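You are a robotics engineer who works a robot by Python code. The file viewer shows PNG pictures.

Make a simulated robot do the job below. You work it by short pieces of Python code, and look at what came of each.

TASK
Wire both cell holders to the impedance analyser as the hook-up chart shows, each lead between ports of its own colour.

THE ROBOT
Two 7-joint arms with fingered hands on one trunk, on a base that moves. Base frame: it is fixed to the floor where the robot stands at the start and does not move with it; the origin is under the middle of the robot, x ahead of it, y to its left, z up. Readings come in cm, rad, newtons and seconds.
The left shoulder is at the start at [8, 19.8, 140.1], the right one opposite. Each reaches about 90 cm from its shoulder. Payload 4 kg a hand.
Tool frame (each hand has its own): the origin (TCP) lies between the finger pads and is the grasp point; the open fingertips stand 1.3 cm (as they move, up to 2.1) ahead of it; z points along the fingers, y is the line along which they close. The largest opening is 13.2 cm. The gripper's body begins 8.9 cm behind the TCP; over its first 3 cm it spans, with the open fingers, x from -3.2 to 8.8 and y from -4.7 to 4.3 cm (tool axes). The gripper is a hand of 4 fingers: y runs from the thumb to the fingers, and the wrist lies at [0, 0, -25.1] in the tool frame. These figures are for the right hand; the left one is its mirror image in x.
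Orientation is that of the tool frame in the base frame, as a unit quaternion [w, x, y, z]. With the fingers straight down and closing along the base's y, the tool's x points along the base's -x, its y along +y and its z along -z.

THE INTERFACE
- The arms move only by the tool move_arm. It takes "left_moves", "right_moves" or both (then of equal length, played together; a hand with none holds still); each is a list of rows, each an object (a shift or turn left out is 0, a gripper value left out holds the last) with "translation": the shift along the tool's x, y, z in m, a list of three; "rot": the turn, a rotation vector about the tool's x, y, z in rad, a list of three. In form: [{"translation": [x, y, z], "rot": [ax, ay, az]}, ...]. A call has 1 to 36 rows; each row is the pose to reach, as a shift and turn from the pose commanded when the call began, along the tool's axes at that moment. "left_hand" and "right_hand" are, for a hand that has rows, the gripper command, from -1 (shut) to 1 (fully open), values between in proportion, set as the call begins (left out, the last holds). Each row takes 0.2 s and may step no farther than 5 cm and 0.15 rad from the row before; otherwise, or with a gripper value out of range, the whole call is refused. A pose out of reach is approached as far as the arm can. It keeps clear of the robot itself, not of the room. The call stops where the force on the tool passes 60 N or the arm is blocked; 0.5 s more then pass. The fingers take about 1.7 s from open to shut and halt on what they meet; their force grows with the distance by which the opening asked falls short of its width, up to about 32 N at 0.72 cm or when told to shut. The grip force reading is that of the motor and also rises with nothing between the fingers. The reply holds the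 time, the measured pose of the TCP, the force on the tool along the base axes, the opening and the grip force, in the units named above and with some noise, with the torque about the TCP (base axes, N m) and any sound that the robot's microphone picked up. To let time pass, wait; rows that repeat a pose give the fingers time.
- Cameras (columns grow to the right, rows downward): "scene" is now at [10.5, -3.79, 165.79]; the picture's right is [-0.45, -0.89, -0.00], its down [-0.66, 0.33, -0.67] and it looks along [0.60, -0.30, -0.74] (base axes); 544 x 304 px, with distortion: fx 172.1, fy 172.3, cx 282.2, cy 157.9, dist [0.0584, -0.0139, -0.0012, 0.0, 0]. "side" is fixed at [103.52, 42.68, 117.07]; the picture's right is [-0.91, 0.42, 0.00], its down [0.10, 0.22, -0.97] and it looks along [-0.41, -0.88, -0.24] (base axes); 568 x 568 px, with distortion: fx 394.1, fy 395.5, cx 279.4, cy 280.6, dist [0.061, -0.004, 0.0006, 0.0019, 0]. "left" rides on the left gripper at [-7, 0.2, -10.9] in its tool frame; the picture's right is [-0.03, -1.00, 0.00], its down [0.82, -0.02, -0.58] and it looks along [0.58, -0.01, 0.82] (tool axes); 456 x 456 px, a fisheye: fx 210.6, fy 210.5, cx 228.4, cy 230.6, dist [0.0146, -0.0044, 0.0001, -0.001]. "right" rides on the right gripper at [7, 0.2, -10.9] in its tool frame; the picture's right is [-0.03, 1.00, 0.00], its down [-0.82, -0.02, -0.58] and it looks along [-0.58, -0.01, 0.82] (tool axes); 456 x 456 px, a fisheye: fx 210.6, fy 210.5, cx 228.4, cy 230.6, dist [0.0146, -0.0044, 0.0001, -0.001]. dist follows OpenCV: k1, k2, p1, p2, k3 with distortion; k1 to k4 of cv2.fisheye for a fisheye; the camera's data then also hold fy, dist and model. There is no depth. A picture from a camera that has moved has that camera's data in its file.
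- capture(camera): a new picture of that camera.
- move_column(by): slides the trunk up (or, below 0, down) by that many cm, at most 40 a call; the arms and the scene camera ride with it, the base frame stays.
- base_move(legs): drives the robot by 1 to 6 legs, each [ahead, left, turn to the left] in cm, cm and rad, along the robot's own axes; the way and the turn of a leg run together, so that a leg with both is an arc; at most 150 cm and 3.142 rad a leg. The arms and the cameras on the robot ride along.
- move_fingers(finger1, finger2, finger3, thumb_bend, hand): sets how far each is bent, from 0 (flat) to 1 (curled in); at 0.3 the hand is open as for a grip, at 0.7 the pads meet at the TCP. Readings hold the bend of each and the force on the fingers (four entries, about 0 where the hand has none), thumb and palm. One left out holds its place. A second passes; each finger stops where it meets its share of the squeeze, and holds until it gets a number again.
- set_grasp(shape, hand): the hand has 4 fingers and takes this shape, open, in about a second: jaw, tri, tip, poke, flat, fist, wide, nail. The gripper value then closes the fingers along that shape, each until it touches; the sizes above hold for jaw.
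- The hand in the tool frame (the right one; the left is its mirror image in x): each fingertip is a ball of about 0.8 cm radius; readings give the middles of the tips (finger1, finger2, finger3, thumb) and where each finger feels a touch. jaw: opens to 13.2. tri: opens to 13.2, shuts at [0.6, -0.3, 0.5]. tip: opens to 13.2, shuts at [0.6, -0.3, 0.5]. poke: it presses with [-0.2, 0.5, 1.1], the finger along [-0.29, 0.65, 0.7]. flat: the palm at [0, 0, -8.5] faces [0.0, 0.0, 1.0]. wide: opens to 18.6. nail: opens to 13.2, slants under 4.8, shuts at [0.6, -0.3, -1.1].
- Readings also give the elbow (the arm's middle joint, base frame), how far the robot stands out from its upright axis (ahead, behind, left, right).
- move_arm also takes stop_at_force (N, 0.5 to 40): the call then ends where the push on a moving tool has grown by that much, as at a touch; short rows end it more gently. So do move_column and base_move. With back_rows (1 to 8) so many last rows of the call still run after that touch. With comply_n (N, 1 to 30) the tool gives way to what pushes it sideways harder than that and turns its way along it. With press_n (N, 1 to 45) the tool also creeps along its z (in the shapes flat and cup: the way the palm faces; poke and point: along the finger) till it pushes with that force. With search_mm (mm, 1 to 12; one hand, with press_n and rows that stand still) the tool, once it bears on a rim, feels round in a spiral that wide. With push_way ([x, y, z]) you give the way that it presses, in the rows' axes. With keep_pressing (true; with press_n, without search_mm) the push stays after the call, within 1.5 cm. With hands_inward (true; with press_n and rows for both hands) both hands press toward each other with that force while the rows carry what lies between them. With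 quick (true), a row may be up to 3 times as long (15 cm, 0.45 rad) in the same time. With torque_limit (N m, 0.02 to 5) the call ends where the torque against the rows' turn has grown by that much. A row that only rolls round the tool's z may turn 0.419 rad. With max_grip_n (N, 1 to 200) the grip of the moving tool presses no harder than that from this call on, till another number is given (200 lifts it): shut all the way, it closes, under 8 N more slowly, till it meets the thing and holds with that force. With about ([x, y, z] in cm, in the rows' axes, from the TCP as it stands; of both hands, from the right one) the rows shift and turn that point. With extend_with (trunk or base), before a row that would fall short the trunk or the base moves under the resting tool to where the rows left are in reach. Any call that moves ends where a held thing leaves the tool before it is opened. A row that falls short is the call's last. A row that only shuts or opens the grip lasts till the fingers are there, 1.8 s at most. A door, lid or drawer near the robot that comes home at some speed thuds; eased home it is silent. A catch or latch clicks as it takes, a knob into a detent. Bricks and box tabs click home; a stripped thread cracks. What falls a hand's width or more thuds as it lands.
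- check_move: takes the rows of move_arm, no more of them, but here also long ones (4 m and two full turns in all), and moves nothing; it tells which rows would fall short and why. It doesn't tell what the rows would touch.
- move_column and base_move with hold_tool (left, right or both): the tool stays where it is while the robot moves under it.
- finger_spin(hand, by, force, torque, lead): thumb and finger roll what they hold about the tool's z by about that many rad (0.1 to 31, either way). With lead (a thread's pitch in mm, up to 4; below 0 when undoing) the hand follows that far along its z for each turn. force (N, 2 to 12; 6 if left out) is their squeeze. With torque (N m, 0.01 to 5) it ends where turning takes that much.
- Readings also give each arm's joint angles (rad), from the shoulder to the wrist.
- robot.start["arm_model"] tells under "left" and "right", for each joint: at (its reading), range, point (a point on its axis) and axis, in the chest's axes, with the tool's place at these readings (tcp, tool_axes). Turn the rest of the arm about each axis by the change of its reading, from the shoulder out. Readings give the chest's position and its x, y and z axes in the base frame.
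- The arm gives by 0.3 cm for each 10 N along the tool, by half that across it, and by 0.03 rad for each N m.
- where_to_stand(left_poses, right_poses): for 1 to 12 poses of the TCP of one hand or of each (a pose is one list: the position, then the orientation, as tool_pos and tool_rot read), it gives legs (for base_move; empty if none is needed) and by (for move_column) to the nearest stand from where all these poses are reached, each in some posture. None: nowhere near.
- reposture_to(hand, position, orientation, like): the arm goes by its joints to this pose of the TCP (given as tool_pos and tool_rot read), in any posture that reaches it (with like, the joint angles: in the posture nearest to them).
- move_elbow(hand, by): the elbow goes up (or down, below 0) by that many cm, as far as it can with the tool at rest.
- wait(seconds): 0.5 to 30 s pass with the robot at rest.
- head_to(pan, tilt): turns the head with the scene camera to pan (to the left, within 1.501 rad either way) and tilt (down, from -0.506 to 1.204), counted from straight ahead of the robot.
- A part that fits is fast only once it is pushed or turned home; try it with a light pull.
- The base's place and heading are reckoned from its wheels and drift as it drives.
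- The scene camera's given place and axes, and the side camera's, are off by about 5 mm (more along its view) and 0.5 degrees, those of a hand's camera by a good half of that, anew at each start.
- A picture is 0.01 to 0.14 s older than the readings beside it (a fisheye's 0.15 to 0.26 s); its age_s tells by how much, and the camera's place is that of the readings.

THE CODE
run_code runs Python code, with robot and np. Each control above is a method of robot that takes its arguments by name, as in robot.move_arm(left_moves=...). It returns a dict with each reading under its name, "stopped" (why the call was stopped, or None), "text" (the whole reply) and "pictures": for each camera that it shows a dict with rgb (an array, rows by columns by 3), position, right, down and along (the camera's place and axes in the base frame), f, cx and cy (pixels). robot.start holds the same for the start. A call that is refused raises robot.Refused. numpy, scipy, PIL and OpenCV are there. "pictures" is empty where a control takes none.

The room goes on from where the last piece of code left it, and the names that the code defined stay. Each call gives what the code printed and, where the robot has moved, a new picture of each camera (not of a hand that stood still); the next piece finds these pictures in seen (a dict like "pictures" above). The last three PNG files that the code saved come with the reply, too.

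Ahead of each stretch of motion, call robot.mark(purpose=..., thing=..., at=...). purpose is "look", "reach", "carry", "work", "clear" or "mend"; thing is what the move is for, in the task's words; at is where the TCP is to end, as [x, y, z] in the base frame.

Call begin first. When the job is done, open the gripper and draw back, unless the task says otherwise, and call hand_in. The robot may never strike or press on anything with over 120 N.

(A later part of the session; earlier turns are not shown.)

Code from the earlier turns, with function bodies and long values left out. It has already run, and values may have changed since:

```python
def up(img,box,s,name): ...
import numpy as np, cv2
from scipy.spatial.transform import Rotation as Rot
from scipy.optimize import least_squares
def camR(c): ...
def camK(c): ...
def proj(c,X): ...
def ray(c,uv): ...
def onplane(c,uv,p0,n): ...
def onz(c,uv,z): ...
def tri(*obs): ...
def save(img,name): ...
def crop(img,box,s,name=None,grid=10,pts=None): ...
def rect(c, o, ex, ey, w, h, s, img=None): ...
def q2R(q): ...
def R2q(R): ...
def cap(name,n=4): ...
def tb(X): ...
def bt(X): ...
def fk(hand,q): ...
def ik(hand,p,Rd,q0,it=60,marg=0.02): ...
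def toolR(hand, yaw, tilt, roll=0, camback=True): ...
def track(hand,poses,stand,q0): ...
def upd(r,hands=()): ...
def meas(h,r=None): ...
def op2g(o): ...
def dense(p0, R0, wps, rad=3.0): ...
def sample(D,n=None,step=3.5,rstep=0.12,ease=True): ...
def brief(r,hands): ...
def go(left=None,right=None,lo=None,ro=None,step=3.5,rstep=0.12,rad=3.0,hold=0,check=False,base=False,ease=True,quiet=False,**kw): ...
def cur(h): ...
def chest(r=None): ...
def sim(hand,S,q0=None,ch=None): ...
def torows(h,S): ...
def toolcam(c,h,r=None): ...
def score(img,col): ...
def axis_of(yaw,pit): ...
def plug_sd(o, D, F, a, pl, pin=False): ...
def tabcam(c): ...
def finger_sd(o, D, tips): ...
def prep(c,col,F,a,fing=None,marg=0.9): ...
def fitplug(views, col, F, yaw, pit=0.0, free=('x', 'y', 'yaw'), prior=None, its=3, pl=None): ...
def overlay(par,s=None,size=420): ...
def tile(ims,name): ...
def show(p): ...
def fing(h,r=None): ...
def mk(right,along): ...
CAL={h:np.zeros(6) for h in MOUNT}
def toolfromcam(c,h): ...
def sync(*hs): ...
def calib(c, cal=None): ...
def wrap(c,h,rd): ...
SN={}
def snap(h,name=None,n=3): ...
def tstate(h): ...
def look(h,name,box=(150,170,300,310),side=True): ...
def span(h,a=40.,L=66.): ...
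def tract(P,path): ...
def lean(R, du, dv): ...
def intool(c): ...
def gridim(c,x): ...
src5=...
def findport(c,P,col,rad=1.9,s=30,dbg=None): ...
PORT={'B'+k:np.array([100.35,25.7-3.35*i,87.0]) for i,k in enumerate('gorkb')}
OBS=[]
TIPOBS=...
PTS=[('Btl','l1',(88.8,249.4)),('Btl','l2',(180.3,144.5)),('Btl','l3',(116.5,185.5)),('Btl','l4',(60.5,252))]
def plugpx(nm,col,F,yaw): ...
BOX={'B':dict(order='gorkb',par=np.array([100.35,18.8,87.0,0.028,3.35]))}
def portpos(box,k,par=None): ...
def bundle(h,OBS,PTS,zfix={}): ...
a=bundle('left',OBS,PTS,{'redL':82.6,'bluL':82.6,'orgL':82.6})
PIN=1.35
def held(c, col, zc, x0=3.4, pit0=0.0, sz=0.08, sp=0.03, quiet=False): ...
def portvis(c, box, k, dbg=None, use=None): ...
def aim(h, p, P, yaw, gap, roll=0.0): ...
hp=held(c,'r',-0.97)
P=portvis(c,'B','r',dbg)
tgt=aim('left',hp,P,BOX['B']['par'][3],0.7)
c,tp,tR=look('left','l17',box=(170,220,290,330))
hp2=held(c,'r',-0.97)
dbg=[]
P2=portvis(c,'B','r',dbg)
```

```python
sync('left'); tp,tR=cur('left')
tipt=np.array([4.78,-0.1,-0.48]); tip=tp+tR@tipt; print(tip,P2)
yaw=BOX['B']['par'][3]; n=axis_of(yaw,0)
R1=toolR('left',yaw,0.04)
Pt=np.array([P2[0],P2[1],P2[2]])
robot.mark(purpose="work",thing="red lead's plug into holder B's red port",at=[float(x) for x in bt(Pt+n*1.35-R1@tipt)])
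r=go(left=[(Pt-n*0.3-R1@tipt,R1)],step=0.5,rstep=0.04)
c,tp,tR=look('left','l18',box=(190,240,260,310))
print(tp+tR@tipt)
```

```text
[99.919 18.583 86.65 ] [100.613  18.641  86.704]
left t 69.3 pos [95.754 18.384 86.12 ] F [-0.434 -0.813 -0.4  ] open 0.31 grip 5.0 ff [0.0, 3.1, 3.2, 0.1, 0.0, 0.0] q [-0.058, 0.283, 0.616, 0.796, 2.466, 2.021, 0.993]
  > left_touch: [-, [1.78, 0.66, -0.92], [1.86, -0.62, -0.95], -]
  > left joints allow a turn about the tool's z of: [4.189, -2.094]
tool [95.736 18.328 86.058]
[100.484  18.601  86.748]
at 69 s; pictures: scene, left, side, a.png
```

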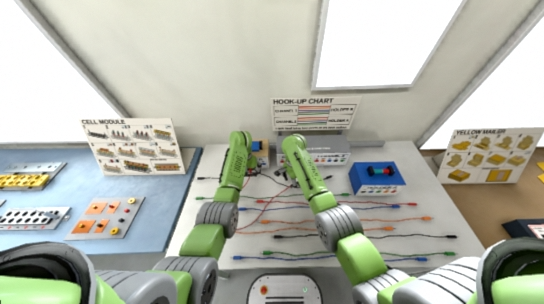

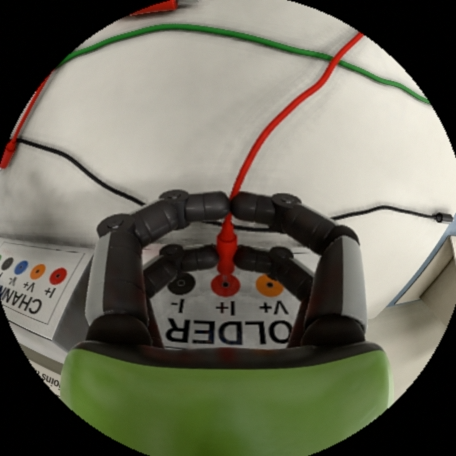

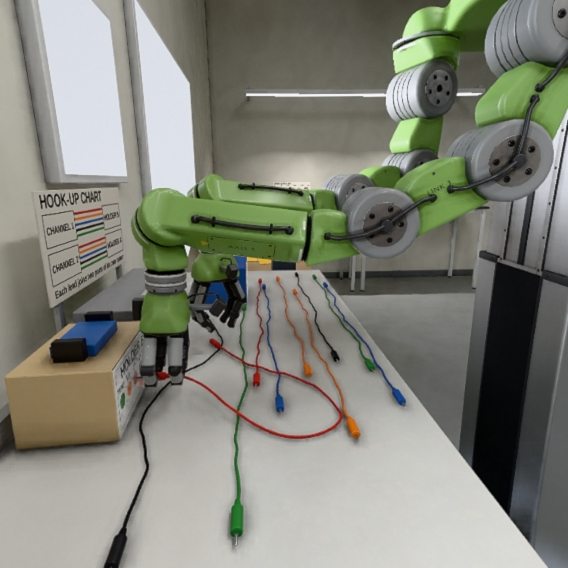

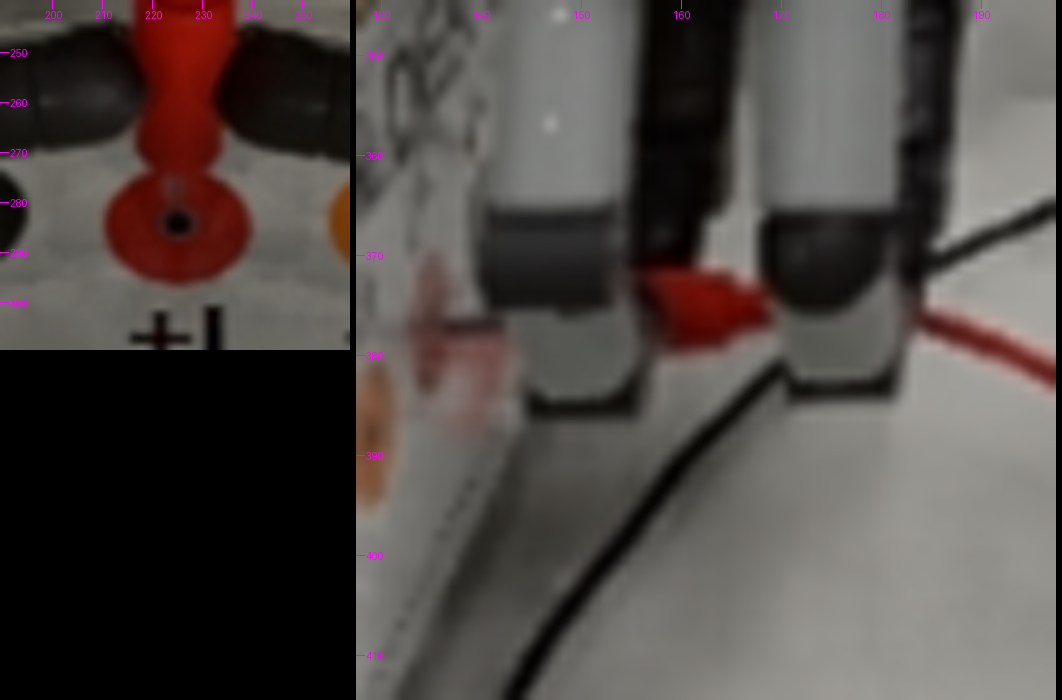

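```python
print(proj(c,tp+tR@tipt),proj(c,P2))
r=go(left=[(tp+n*1.7+[0,0,0.03],tR)],step=0.17,ease=False,stop_at_force=3); tstate('left')
tp0=tp
c,tp,tR=look('left','l19',box=(190,220,260,310)); print('went',(tp-tp0)@n)
```

```text
[225.427 280.489] [225.878 281.129]
left t 71.0 pos [96.251 18.568 86.02 ] F [-1.202  0.605  1.   ] open 0.3 grip 6.2 ff [0.0, 4.2, 4.5, 0.0, 0.1, 0.0] q [-0.056, 0.309, 0.599, 0.778, 2.473, 2.007, 1.0]
STOPPED stopped in row 6 (left hand): the force on the tool changed by as much as was asked; the commanded pose now lies on the row's line, as far along as the tool got
  > left_touch: [-, [1.86, 0.64, -0.87], [1.81, -0.67, -0.94], -]
  > left joints allow a turn about the tool's z of: [4.189, -2.094]
  > stopped in row 6 (left hand): the force on the tool changed by as much as was asked; the commanded pose now lies on the row's line, as far along as the tool got
left tips [[-1.81, 0.57, -1.13], [1.77, 1.08, -1.23], [1.77, -1.24, -1.16], [-1.93, -0.87, -1.13]] bend [0.75, 0.73, 0.73, 0.61]
tool [96.048 18.417 86.051]
went 0.3148449372076195
at 71 s; pictures: scene, left, side, a.png
```

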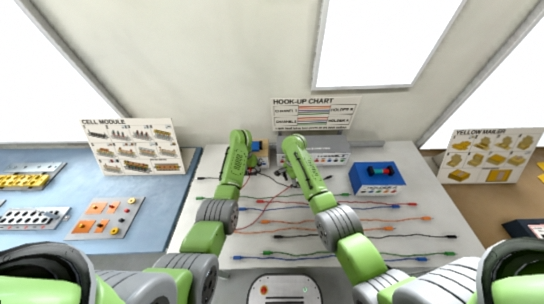

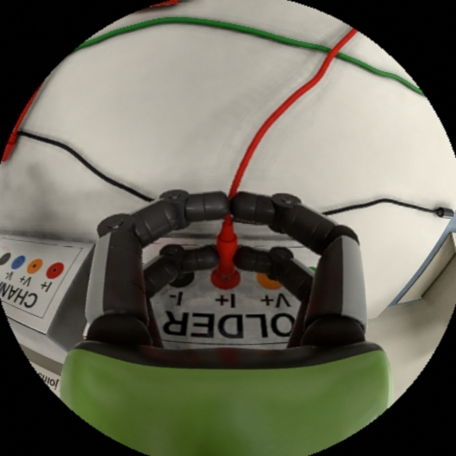

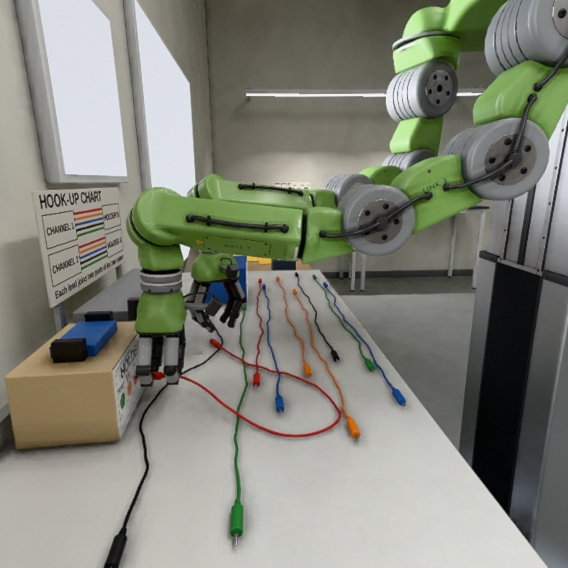

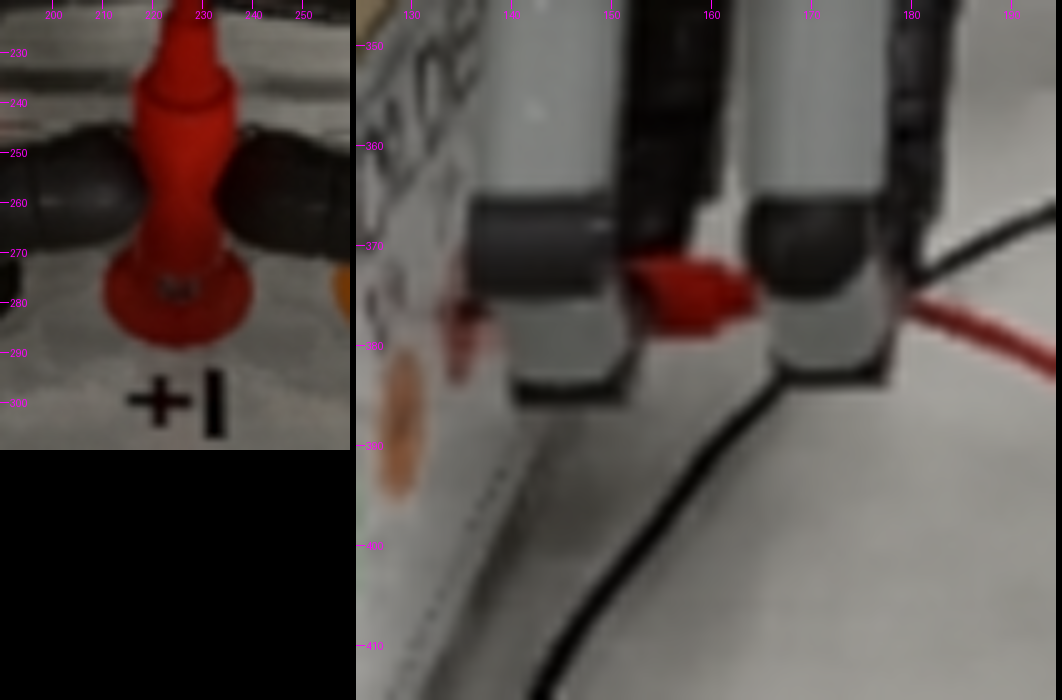

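```python
def way(h,n):
    return [float(x) for x in cur(h)[1].T@n]
tp0=tp
r=go(left=[cur('left')],hold=3,press_n=10,search_mm=2,push_way=way('left',n)); tstate('left')
c,tp,tR=look('left','l20',box=(190,220,260,310)); print('went',(tp-tp0)@n)
```

```text
left t 88.8 pos [96.834 18.366 85.98 ] F [-4.408  1.394  2.8  ] open 0.21 grip 10.2 ff [0.1, 8.7, 10.3, 0.1, 0.0, 0.0] q [-0.058, 0.332, 0.564, 0.787, 2.489, 1.976, 1.023]
  > left_mean force: [-3.75, 1.68, 0.22]
  > left_touch: [-, [1.75, 0.51, -0.77], [2.07, -0.7, -0.73], -]
  > right_mean force: [-0.02, -0.07, 0.02]
  > left joints allow a turn about the tool's z of: [4.189, -1.92]
  > the left tool went since the first touch: [0.21, -0.16, -0.07]
left tips [[-1.82, 0.49, -1.1], [1.77, 1.08, -1.23], [1.75, -1.2, -1.14], [-1.88, -0.78, -1.06]] bend [0.76, 0.74, 0.73, 0.86]
tool [96.787 18.308 85.854]
went 0.734763478429861
at 89 s; pictures: scene, left, side, a.png
```

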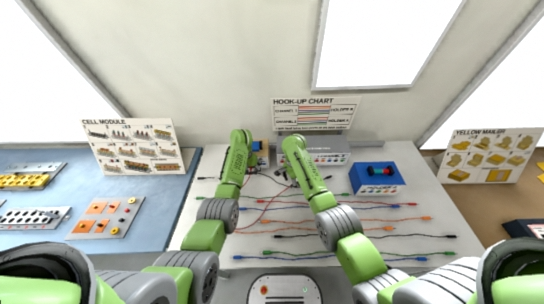

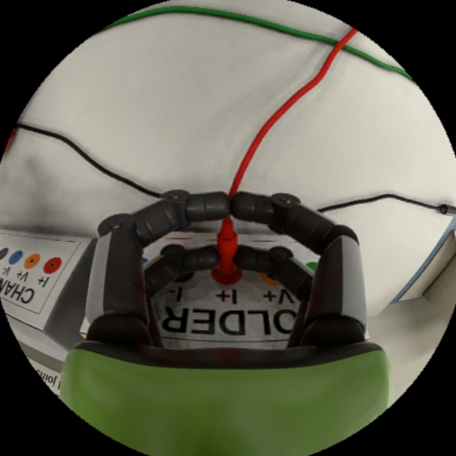

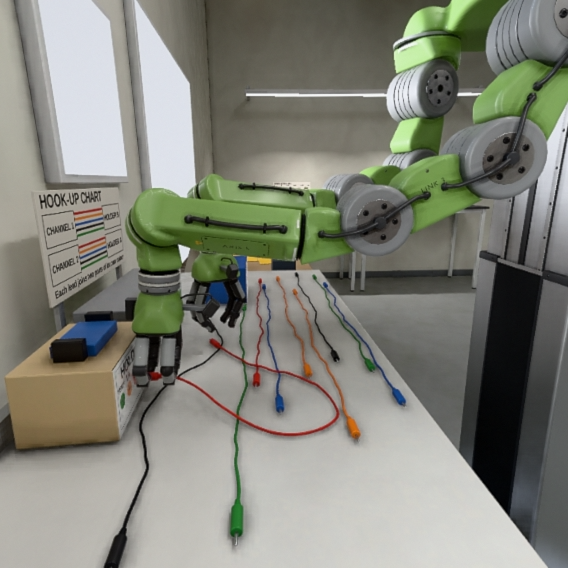

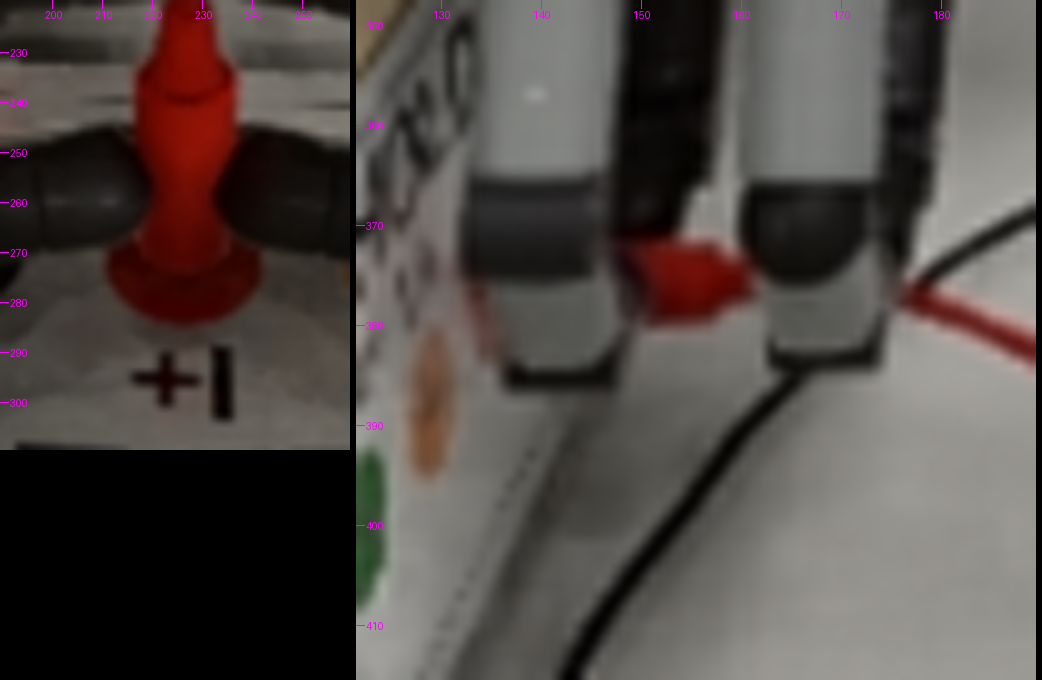

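```python
tp0=tp
r=go(left=[cur('left')],hold=6,press_n=10,push_way=way('left',n)); tstate('left')
c,tp,tR=look('left','l21',box=(190,220,260,310)); print('went',(tp-tp0)@n)
```

```text
left t 90.5 pos [96.89  18.334 85.95 ] F [-9.177  1.788  1.9  ] open 0.22 grip 9.8 ff [0.0, 8.2, 11.3, 0.0, 0.1, 0.0] q [-0.058, 0.342, 0.553, 0.78, 2.492, 1.97, 1.026]
  > left_mean force: [-7.27, 4.92, 2.18]
  > left_touch: [-, [1.73, 0.47, -0.77], [2.0, -0.66, -0.82], -]
  > right_mean force: [-0.03, 0.11, -0.08]
  > left joints allow a turn about the tool's z of: [4.189, -1.92]
left tips [[-1.82, 0.49, -1.1], [1.77, 1.08, -1.23], [1.75, -1.2, -1.14], [-1.88, -0.78, -1.06]] bend [0.76, 0.74, 0.73, 0.86]
tool [96.833 18.274 85.837]
went 0.043948627073498274
at 90 s; pictures: scene, side, a.png
```

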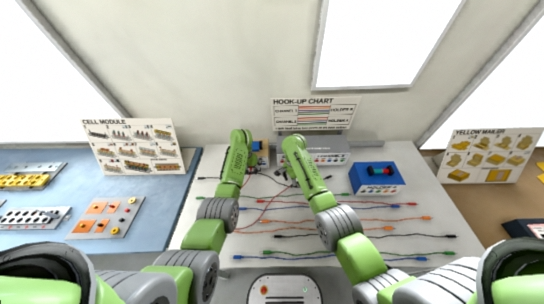

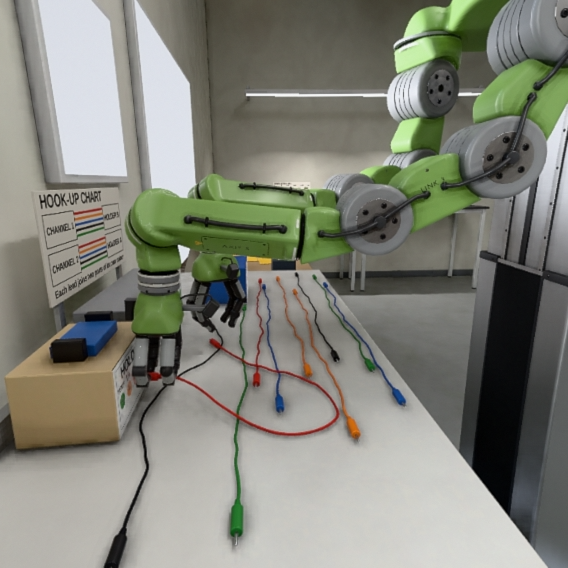

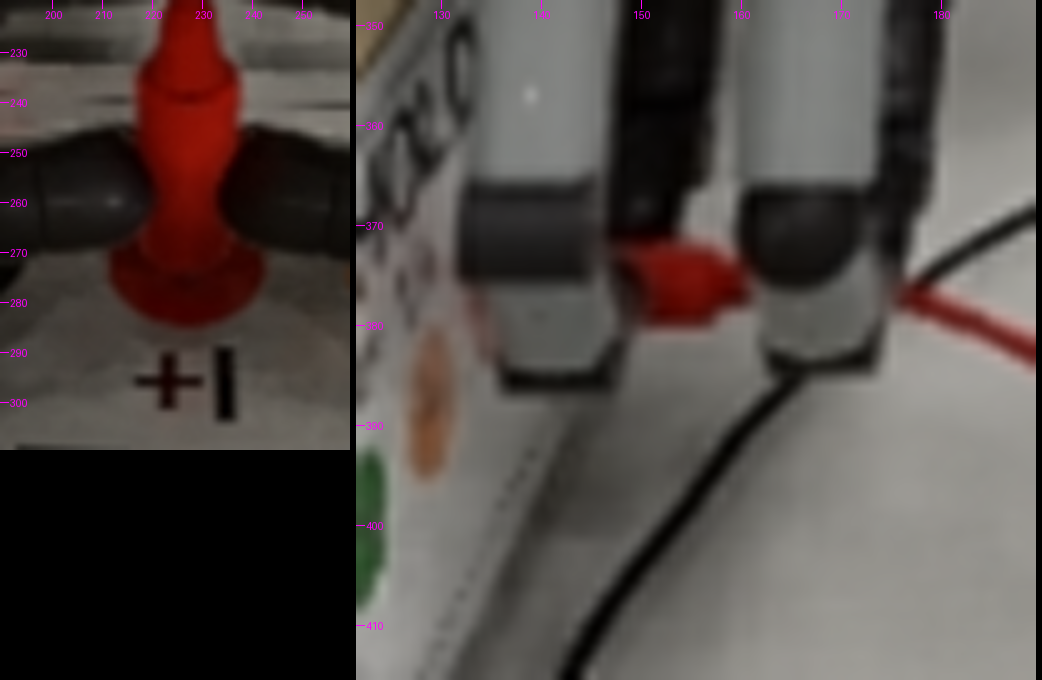

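```python
tp0=tp
r=go(left=[(tp+[0,0.13,0.05],tR)],hold=2,max_grip_n=20,lo=0); tstate('left'); sync('left'); print(cur('left')[0])
r=go(left=[cur('left')],hold=7,press_n=15,push_way=way('left',n)); tstate('left')
c,tp,tR=look('left','l22',box=(190,220,260,310)); print('went',(tp-tp0)@n)
```

```text
left t 91.3 pos [96.921 18.528 85.99 ] F [-9.341  0.007  0.1  ] open 0.09 grip 20.4 ff [0.1, 17.4, 17.6, 0.0, 0.0, 0.0] q [-0.056, 0.342, 0.557, 0.78, 2.492, 1.974, 1.021]
  > left_mean force: [-8.29, 3.07, 1.23]
  > left_touch: [-, [1.9, 0.48, -0.68], [2.09, -0.71, -0.69], -]
  > right_mean force: [-0.15, 0.22, 0.17]
  > left joints allow a turn about the tool's z of: [4.189, -1.92]
left tips [[-1.82, 0.49, -1.1], [1.77, 1.08, -1.23], [1.75, -1.2, -1.14], [-1.9, -0.77, -0.93]] bend [0.76, 0.74, 0.73, 0.85]
[96.799 18.35  85.954]
left t 93.2 pos [97.389 18.539 85.92 ] F [-12.708   1.485   2.5  ] open 0.04 grip 19.9 ff [0.1, 17.9, 18.9, 0.1, 0.0, 0.0] q [-0.056, 0.372, 0.534, 0.759, 2.501, 1.958, 1.03]
  > left_mean force: [-10.37, 4.84, 1.9]
  > left_touch: [-, [1.92, 0.38, -0.66], [2.01, -0.69, -0.72], -]
  > right_mean force: [0.02, 0.11, -0.04]
  > left joints allow a turn about the tool's z of: [4.189, -1.92]
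  > heard: snap
left tips [[-1.75, 0.44, -1.03], [1.77, 1.08, -1.23], [1.75, -1.2, -1.14], [-1.9, -0.77, -0.93]] bend [0.76, 0.74, 0.73, 0.61]
tool [97.24  18.425 85.988]
went 0.4131713375384082
at 93 s; pictures: scene, left, side, a.png
```

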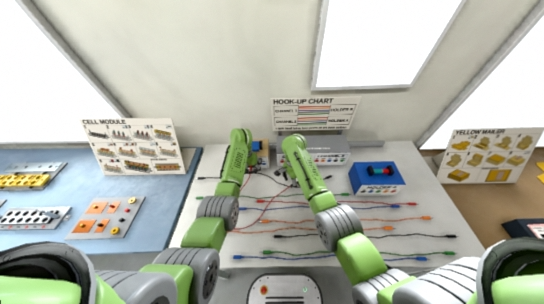

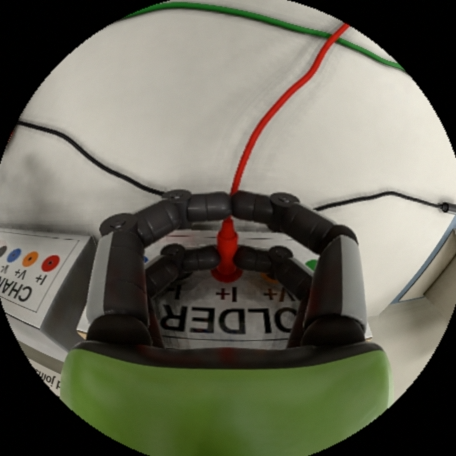

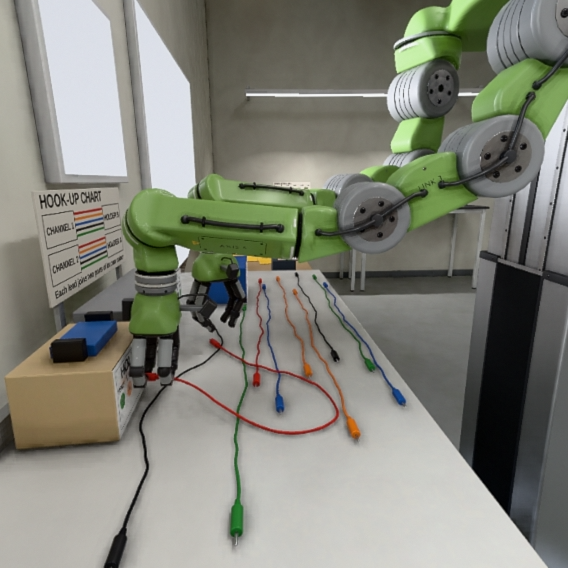

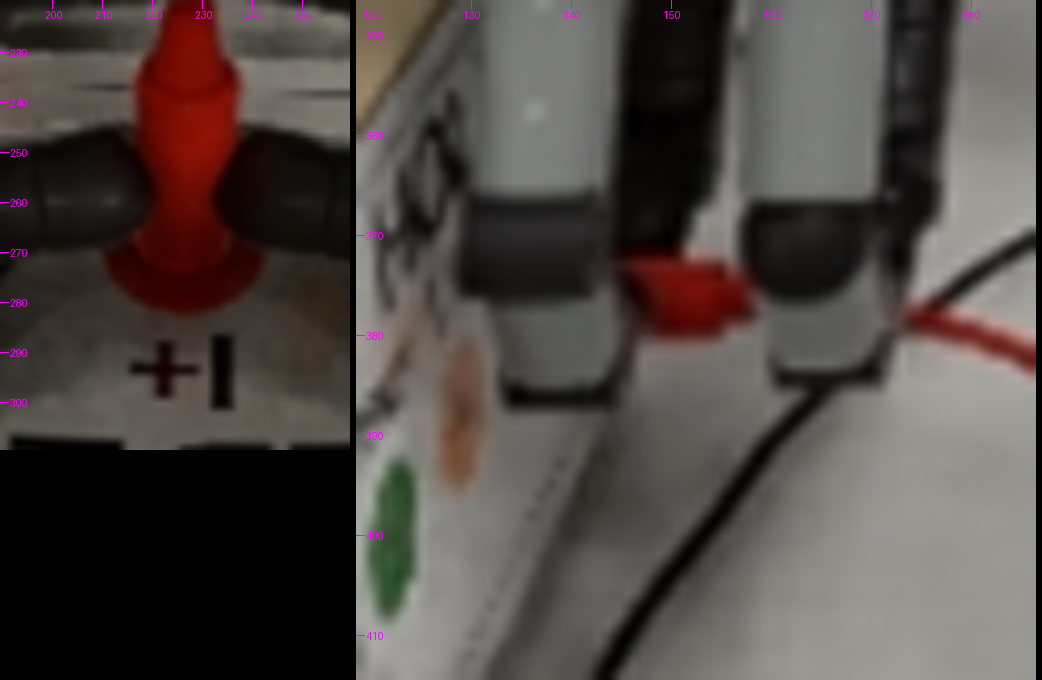

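```python
tp0=tp
r=go(left=[cur('left')],hold=5,press_n=4,push_way=way('left',-n)); tstate('left')
c,tp,tR=look('left','l23',box=(190,220,260,310)); print('went',(tp-tp0)@n)
```

```text
left t 94.8 pos [97.118 18.465 86.16 ] F [ 6.239 -0.036 -0.8  ] open 0.02 grip 20.2 ff [0.0, 17.2, 18.0, 0.1, 0.1, 0.0] q [-0.056, 0.339, 0.562, 0.785, 2.487, 1.979, 1.018]
  > left_mean force: [3.7, -0.75, -0.52]
  > left_touch: [-, [2.09, 0.51, -0.73], [1.92, -0.67, -0.56], -]
  > right_mean force: [0.3, -0.03, 0.16]
  > left joints allow a turn about the tool's z of: [4.189, -1.92]
left tips [[-1.75, 0.44, -1.03], [1.76, 1.11, -1.14], [1.75, -1.2, -1.14], [-1.9, -0.77, -0.93]] bend [0.76, 0.73, 0.73, 0.61]
tool [97.14  18.459 86.009]
went -0.0994496853694649
at 95 s; pictures: scene, side, a.png
```

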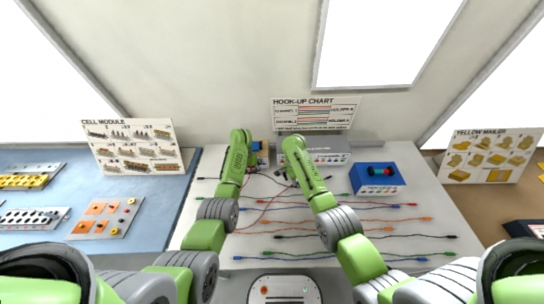

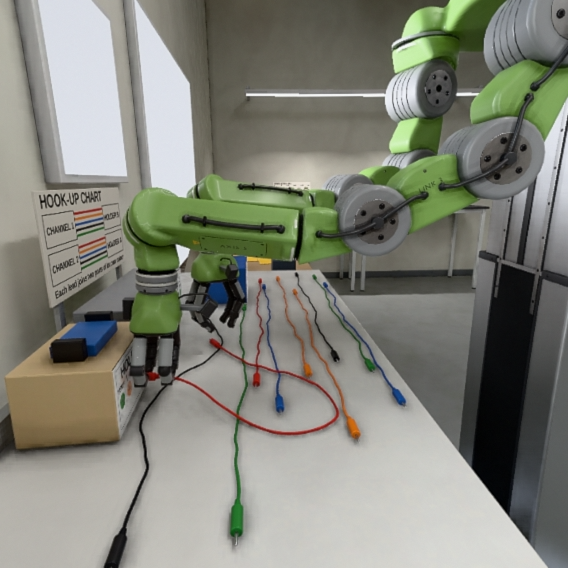

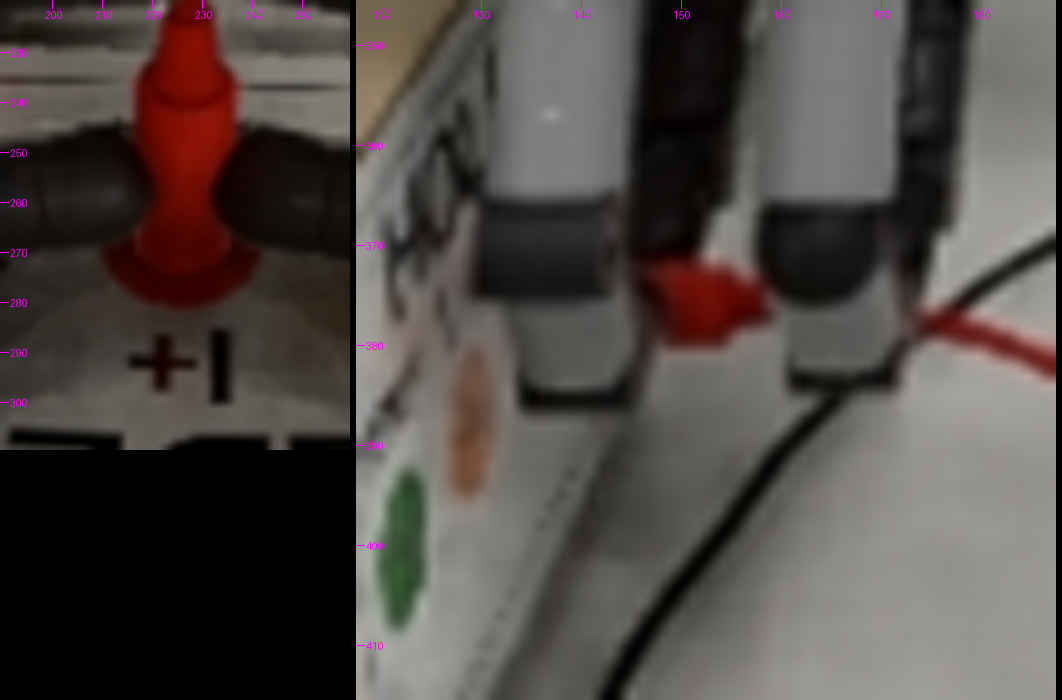

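```python
robot.mark(purpose="clear",thing="red lead's plug in holder B",at=[float(x) for x in bt([94,24,94])])
r=go(left=[cur('left')],lo=2.2,hold=0,quiet=True); sync('left'); tp,tR=cur('left')
r=go(left=[(tp+[-0.6,0,4.0],tR),(np.array([93.5,23,94.0]),toolR('left',0.35,0))],step=2.5,hold=2)
c,tp,tR=look('left','l24',box=(130,130,330,300))
s=c['side']; crop(s['rgb'],(110,350,200,410),12,'b.png',grid=5)
dbg=[]
for nm in ['r1','r2','r16']:
    for k,P in [('1'+k,np.array([101.8,2.3-3.4*i,86.8])) for i,k in enumerate('robkg')]+[('2'+k,np.array([101.8,-16.4-3.4*i,86.8])) for i,k in enumerate('robkg')]:
        uv=proj(SN[nm],P)
        if np.hypot(uv[0]-228,uv[1]-230)>222: continue
        f=findport(SN[nm],P,k[1],dbg=dbg)
        if f: print(nm,k,f['uv'],f['X'],round(f['r'],3),round(f['cover'],2))
tile(dbg,'c.png')
```

```text
left t 98.3 pos [93.323 23.05  94.02 ] F [ 0.497 -0.45  -0.2  ] open 2.29 grip 0.1 ff [0.1, 0.0, 0.0, 0.1, 0.0, 0.1] q [0.031, 0.188, 0.859, 0.845, 2.213, 2.423, 0.969]
  > left_mean force: [-0.34, 0.19, 0.09]
  > right_mean force: [0.03, 0.22, -0.2]
  > left joints allow a turn about the tool's z of: [4.189, -2.269]
tool [93.395 23.061 93.981]
r1 2g [406.18  119.349] [101.8   -30.093  87.264] 1.073 1.0
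r2 1k [360.244  72.393] [101.8    -8.599  87.243] 1.064 1.0
r2 1g [358.373 101.336] [101.8   -11.897  87.263] 1.095 1.0
r2 2r [353.288 142.167] [101.8   -16.558  87.297] 1.108 1.0
r2 2o [348.372 169.499] [101.8   -19.838  87.322] 1.09 1.0
r2 2b [342.731 194.75 ] [101.8   -23.112  87.335] 1.115 1.0
r2 2k [336.758 217.409] [101.8   -26.368  87.333] 1.015 0.51
r16 1r [377.773 237.24 ] [101.8     1.787  87.185] 1.077 1.0
r16 1k [302.869 285.218] [101.8    -7.571  84.948] 1.125 0.34
r16 1g [284.661 320.008] [101.8  -11.33  87.23] 1.059 1.0
r16 2r [260.396 337.061] [101.8   -15.963  87.241] 1.109 1.0
r16 2o [246.007 346.979] [101.8   -19.254  87.326] 1.255 0.51
r16 2k [219.977 362.551] [101.8   -26.816  87.337] 1.193 0.31
at 98 s; pictures: scene, left, side, a.png, b.png
```

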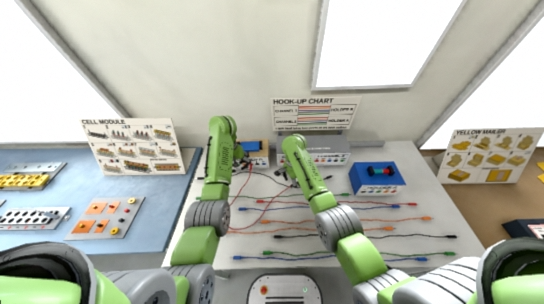

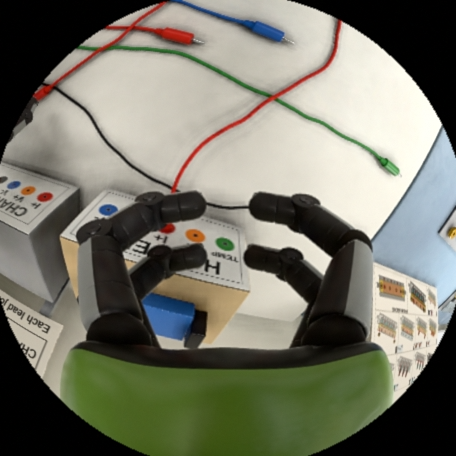

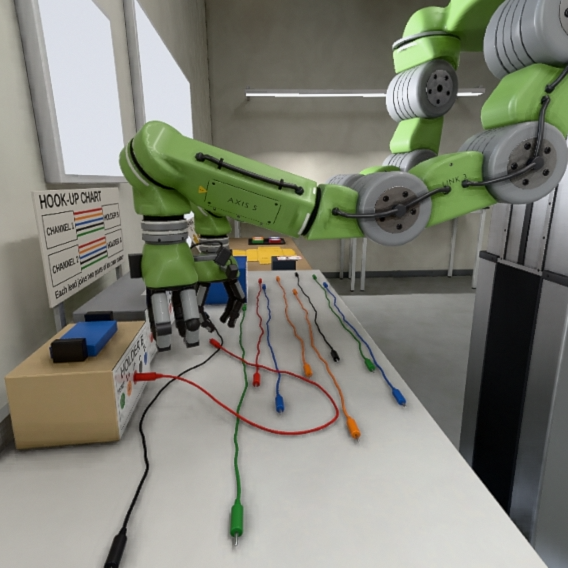

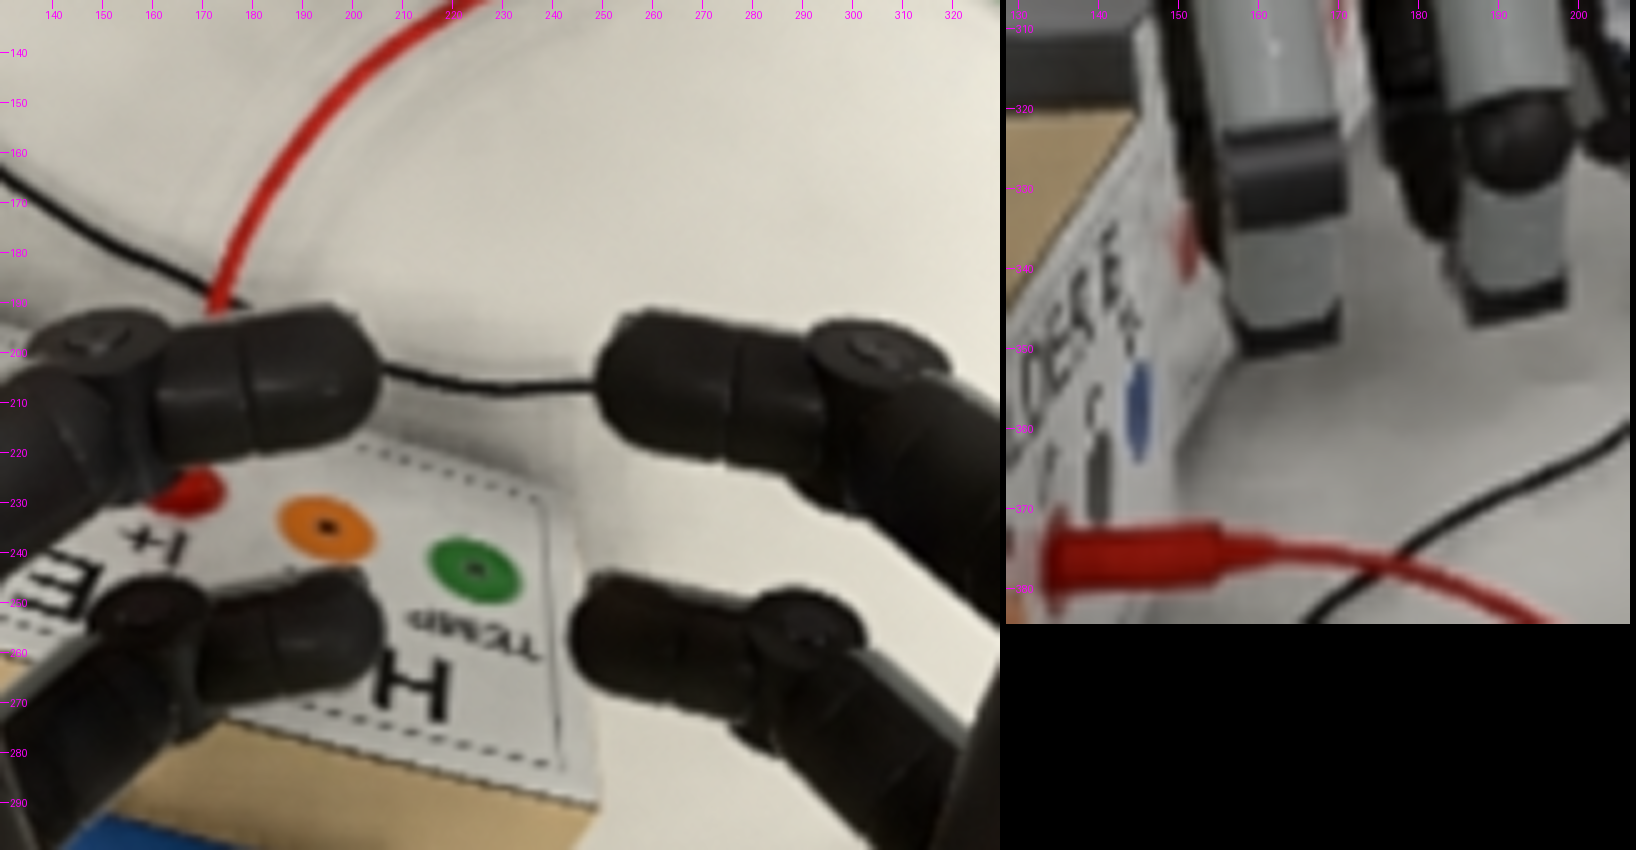

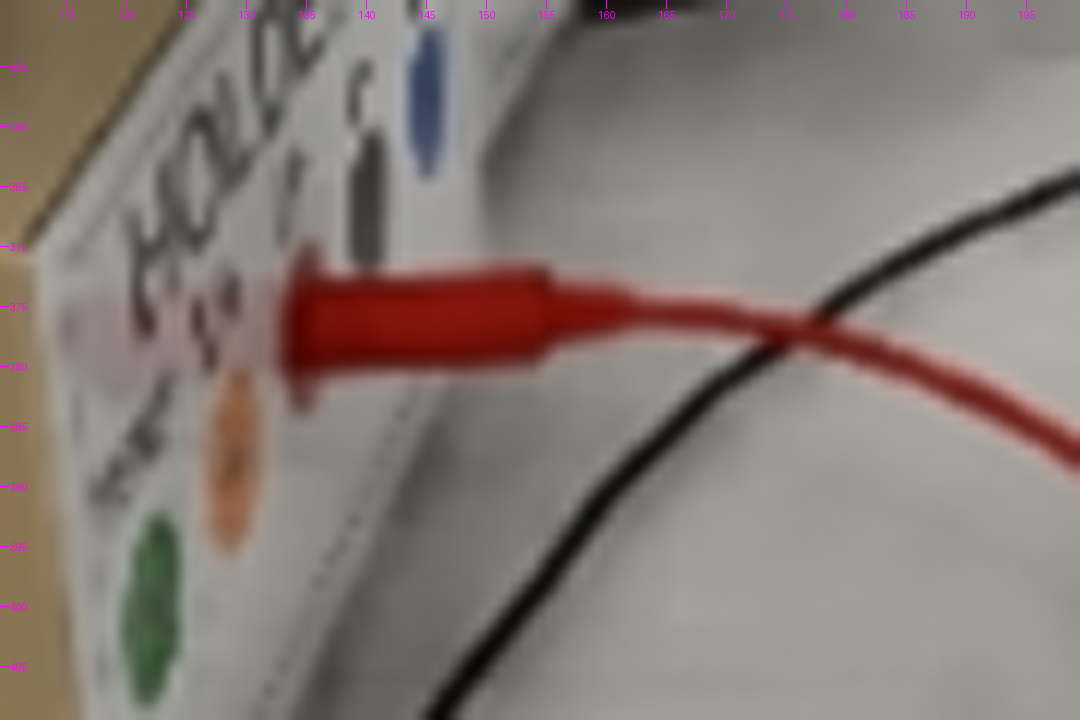

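```python
BOX['1']=dict(order='robkg',par=np.array([102.2,-4.7,86.7,0.0,3.4]))
BOX['2']=dict(order='robkg',par=BOX['1']['par'])
def portpos(box,k,par=None):
    b=BOX[box]; u,v,z,yaw,pit=(BOX['1' if box=='2' else box]['par'] if par is None else par); i=b['order'].index(k)-2+(4+4.8/3.4 if box=='2' else 0)
    return np.array([u,v,z])-i*pit*np.array([-np.sin(yaw),np.cos(yaw),0])
def bundle(h,OBS,PTS,zfix={},zport=None):
    views=sorted({o[0] for o in OBS}|{o[1] for o in PTS}); names=sorted({o[0] for o in PTS}); bx=lambda k:'1' if k=='2' else k
    boxes=sorted({bx(o[1][0]) for o in OBS})
    X0=[tri(*[(SN[v],uv) for n,v,uv in PTS if n==k])[0] for k in names]
    x0=np.r_[CAL[h],np.zeros(6*len(views)),np.ravel(X0),np.ravel([BOX[b]['par'] for b in boxes])]
    def un(x):
        i=6+6*len(views); j=i+3*len(names)
        return x[:6],dict(zip(views,x[6:i].reshape(-1,6))),dict(zip(names,x[i:j].reshape(-1,3))),dict(zip(boxes,x[j:].reshape(-1,5)))
    def res(x):
        cal,dv,X,B=un(x); C={v:calib(SN[v],cal+dv[v]) for v in views}; o=[cal/np.r_[[.25]*3,[.006]*3]]
        o+=[dv[v]/np.r_[[.08]*3,[.002]*3] for v in views]
        o+=[(proj(C[v],portpos(k[0],k[1],B[bx(k[0])]))-uv)/0.25 for v,k,uv in OBS]
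        o+=[(proj(C[v],X[n])-uv)/0.5 for n,v,uv in PTS]
        o+=[[(X[n][2]-z)/0.1] for n,z in zfix.items()]
        o+=[[(B[b][4]-3.4)/0.03] for b in boxes]
        t=intool(calib(SN[views[0]],cal))
        o+=[(proj(t,p)-uv)/0.9 for p,uv in TIPOBS[h]]
        return np.concatenate(o)
    s=least_squares(res,x0); cov=np.linalg.inv(s.jac.T@s.jac); sd=np.sqrt(np.diag(cov))
    print('chi2',(s.fun**2).sum(),len(s.fun)-len(x0)); a=un(s.x); b=un(sd)
    print('cal',np.round(a[0],4).tolist(),'+-',b[0])
    for v in views: print(v,a[1][v])
    for n in names: print(n,a[2][n])
    for n in boxes: print(n,a[3][n],b[3][n])
    return a
TIPOBS['right']=[((1.8,-2.25,0.52),(188.7,194)),((1.8,2.25,0.5),(265,193.5)),((-1.8,-2.25,0.5),(195.3,242)),((-1.8,2.25,0.5),(261.4,241.5))]
print(SN['r16']['tips'])
OBSR=[]
for nm in ['r1','r14','r16']:
    for b in '12':
        for k in 'robkg':
            P=portpos(b,k); uv=proj(SN[nm],P)
            if np.hypot(uv[0]-228,uv[1]-230)>222: continue
            f=findport(SN[nm],P,k)
            if f and f['cover']>0.9: OBSR.append((nm,b+k,f['uv']))
print(OBSR)
PTR=[('redR','r15',plugpx('r15','r',[91.1,-5.5,82.6],-1.03)[0]),('redR','r16',plugpx('r16','r',[91.1,-5.5,82.6],-1.03)[0])]
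a=bundle('right',OBSR,PTR,{'redR':82.6})
```

```text
[[ 1.76  2.29  0.5 ]
 [-1.79  2.27  0.51]
 [-1.84 -2.3   0.44]
 [ 1.75 -2.34  0.54]]
[('r1', '2g', array([406.184, 119.323])), ('r14', '1k', array([360.598,  71.857])), ('r14', '1g', array([358.737, 100.828])), ('r14', '2r', array([353.617, 141.773])), ('r14', '2o', array([348.675, 169.218])), ('r14', '2b', array([343.026, 194.457])), ('r16', '1r', array([377.761, 237.205])), ('r16', '1g', array([284.646, 319.995])), ('r16', '2r', array([260.419, 337.063]))]
chi2 9.307820652107566 24
cal [0.0108, -0.1294, -0.0453, 0.0027, 0.0005, 0.0006] +- [0.07  0.054 0.104 0.004 0.005 0.003]
r1 [-0.018 -0.037 -0.007  0.    -0.    -0.001]
r14 [ 0.007  0.049 -0.004 -0.001 -0.     0.001]
r15 [ 0.087 -0.017 -0.036  0.001  0.001  0.001]
r16 [-0.077 -0.023 -0.003 -0.    -0.001 -0.001]
redR [90.539 -3.821 82.583]
1 [102.151  -4.921  86.732   0.003   3.391] [0.113 0.105 0.145 0.004 0.014]
at 98 s; pictures: none, as the robot has not moved
```

```python
CAL['right']=a[0].copy(); BOX['1']['par']=a[3]['1'].copy()
for k in SN:
    if SN[k].get('h')=='right': SN[k].update(calib(SN[k]))
ZT=82.0; ZP=ZT+0.625
def onTable(c,col,F,yaw,z=None):
    p=fitplug([(c,c['fing'])],col,[F[0],F[1],z or ZP],yaw); print('plug face',p['F'],'yaw',round(p['yaw'],3),'rms',round(p['rms'],3)); return p
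def grasp_pose(h,p,back,ztool,tilt=0.,roll=0.,dy=0.):
    # front pair 'back' cm behind the plug's face; plug axis at tool z = ztool
    R=toolR(h,p['yaw'],tilt,roll); sg=1 if h=='left' else -1
    return p['F']-p['a']*back-R@[sg*1.8,dy,ztool],R
c=snap('right','r25'); p=onTable(c,'r',[91.3,-5.1],-1.03)
g=grasp_pose('right',p,1.5,1.6,tilt=-0.03)
robot.mark(purpose="reach",thing="red lead's right plug",at=[float(x) for x in bt(g[0]-[0,0,.65])])
r=go(right=[g],ro=1.8,step=1.2,hold=3); tstate('right')
c,tp,tR=look('right','r26',box=(170,160,290,290),side=False)
p=onTable(c,'r',p['F'],p['yaw']); print('in tool',tR.T@(p['F']-tp),tR.T@p['a'])
```

```text
plug face [91.249 -5.038 82.625] yaw -1.042 rms 0.072
right t 100.0 pos [89.797 -2.26  84.34 ] F [-0.032  0.632 -0.1  ] open 1.74 grip 0.1 ff [0.0, 0.0, 0.0, 0.0, 0.1, 0.1] q [-0.319, 0.12, 0.885, 0.595, 0.663, -1.955, 0.424]
  > left_mean force: [-0.07, 0.12, -0.08]
  > right_mean force: [0.04, 0.03, 0.13]
  > right joints allow a turn about the tool's z of: [2.618, -3.491]
right tips [[1.8, 1.61, 0.48], [-1.88, 1.68, 0.48], [-1.85, -1.71, 0.56], [1.82, -1.7, 0.5]] bend [0.65, 0.65, 0.65, 0.65]
tool [89.694 -2.153 84.353]
plug face [91.242 -4.971 82.625] yaw -1.046 rms 0.077
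in tool [-3.258 -0.096  1.644] [-1.    -0.007 -0.026]
at 100 s; pictures: scene, right, side, a.png
```

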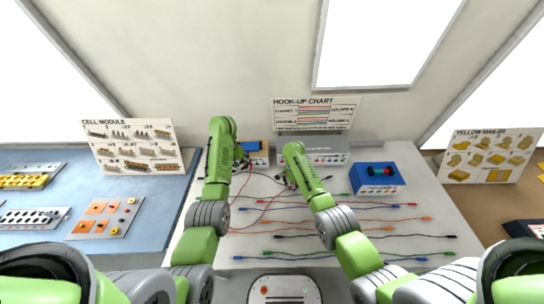

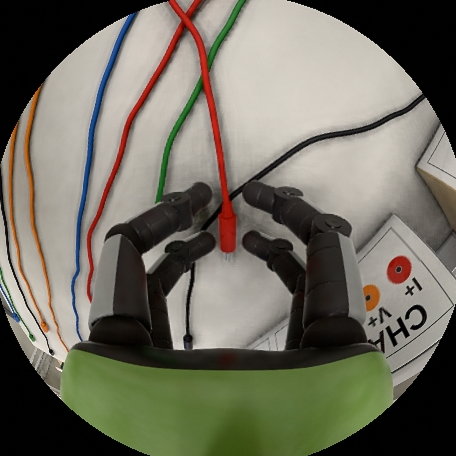

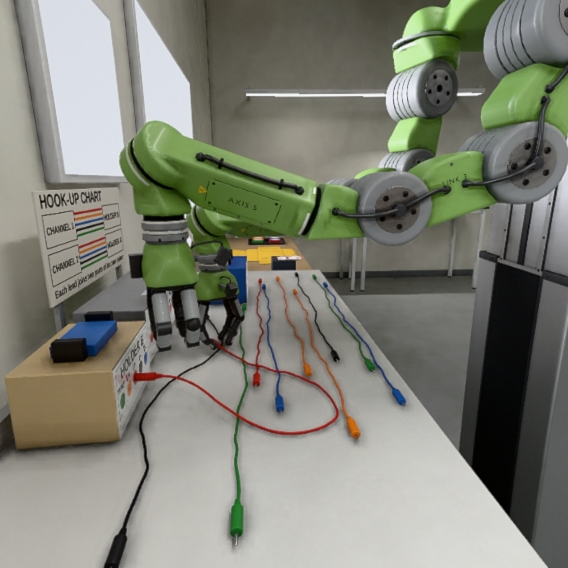

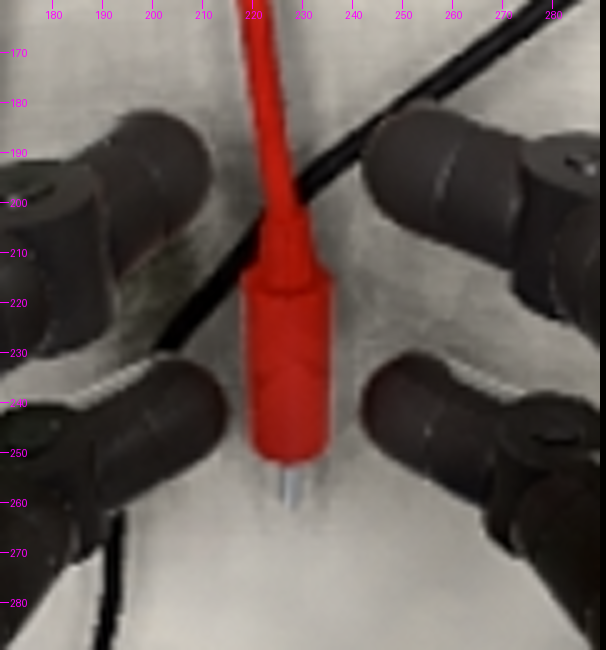

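```python
r=go(right=[(tp+[0,0,-0.8],tR)],hold=4,press_n=4,step=0.5); tstate('right')
r=go(right=[cur('right')],ro=0,hold=4,press_n=4,max_grip_n=6); tstate('right')
c,tp,tR=look('right','r27',box=(170,160,290,290),side=False)
p=onTable(c,'r',p['F'],p['yaw']); print('in tool',tR.T@(p['F']-tp),tR.T@p['a'])
```

```text
right t 101.6 pos [89.717 -2.109 83.76 ] F [-0.45  -0.497  4.7  ] open 1.74 grip 0.1 ff [0.1, 0.1, 0.0, 0.0, 0.1, 0.0] q [-0.319, 0.127, 0.866, 0.592, 0.651, -1.93, 0.41]
  > left_mean force: [0.3, -0.05, -0.06]
  > right_mean force: [-0.42, -0.38, 6.68]
  > right joints allow a turn about the tool's z of: [2.618, -3.491]
right tips [[1.8, 1.61, 0.48], [-1.88, 1.68, 0.48], [-1.85, -1.71, 0.56], [1.82, -1.7, 0.5]] bend [0.65, 0.65, 0.65, 0.65]
right t 103.4 pos [89.835 -2.192 83.75 ] F [1.211 0.472 3.5  ] open 0.0 grip 4.6 ff [0.1, 5.1, 5.4, 0.0, 0.0, 0.1] q [-0.319, 0.126, 0.869, 0.592, 0.653, -1.932, 0.412]
  > left_mean force: [0.04, -0.03, 0.14]
  > right_mean force: [0.98, 0.36, 4.1]
  > right_touch: [-, [-1.8, 0.39, 0.83], [-1.89, -0.7, 0.79], -]
  > right joints allow a turn about the tool's z of: [2.618, -3.491]
right tips [[1.78, 0.68, 0.68], [-1.8, 0.91, 0.54], [-1.76, -1.27, 0.48], [1.81, -0.34, 0.54]] bend [0.7, 0.69, 0.67, 0.7]
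tool [89.639 -2.142 83.742]
plug face [90.888 -4.973 82.625] yaw -1.169 rms 0.098
in tool [-3.103 -0.353  1.031] [-0.991 -0.127 -0.028]
at 103 s; pictures: scene, right, side, a.png
```

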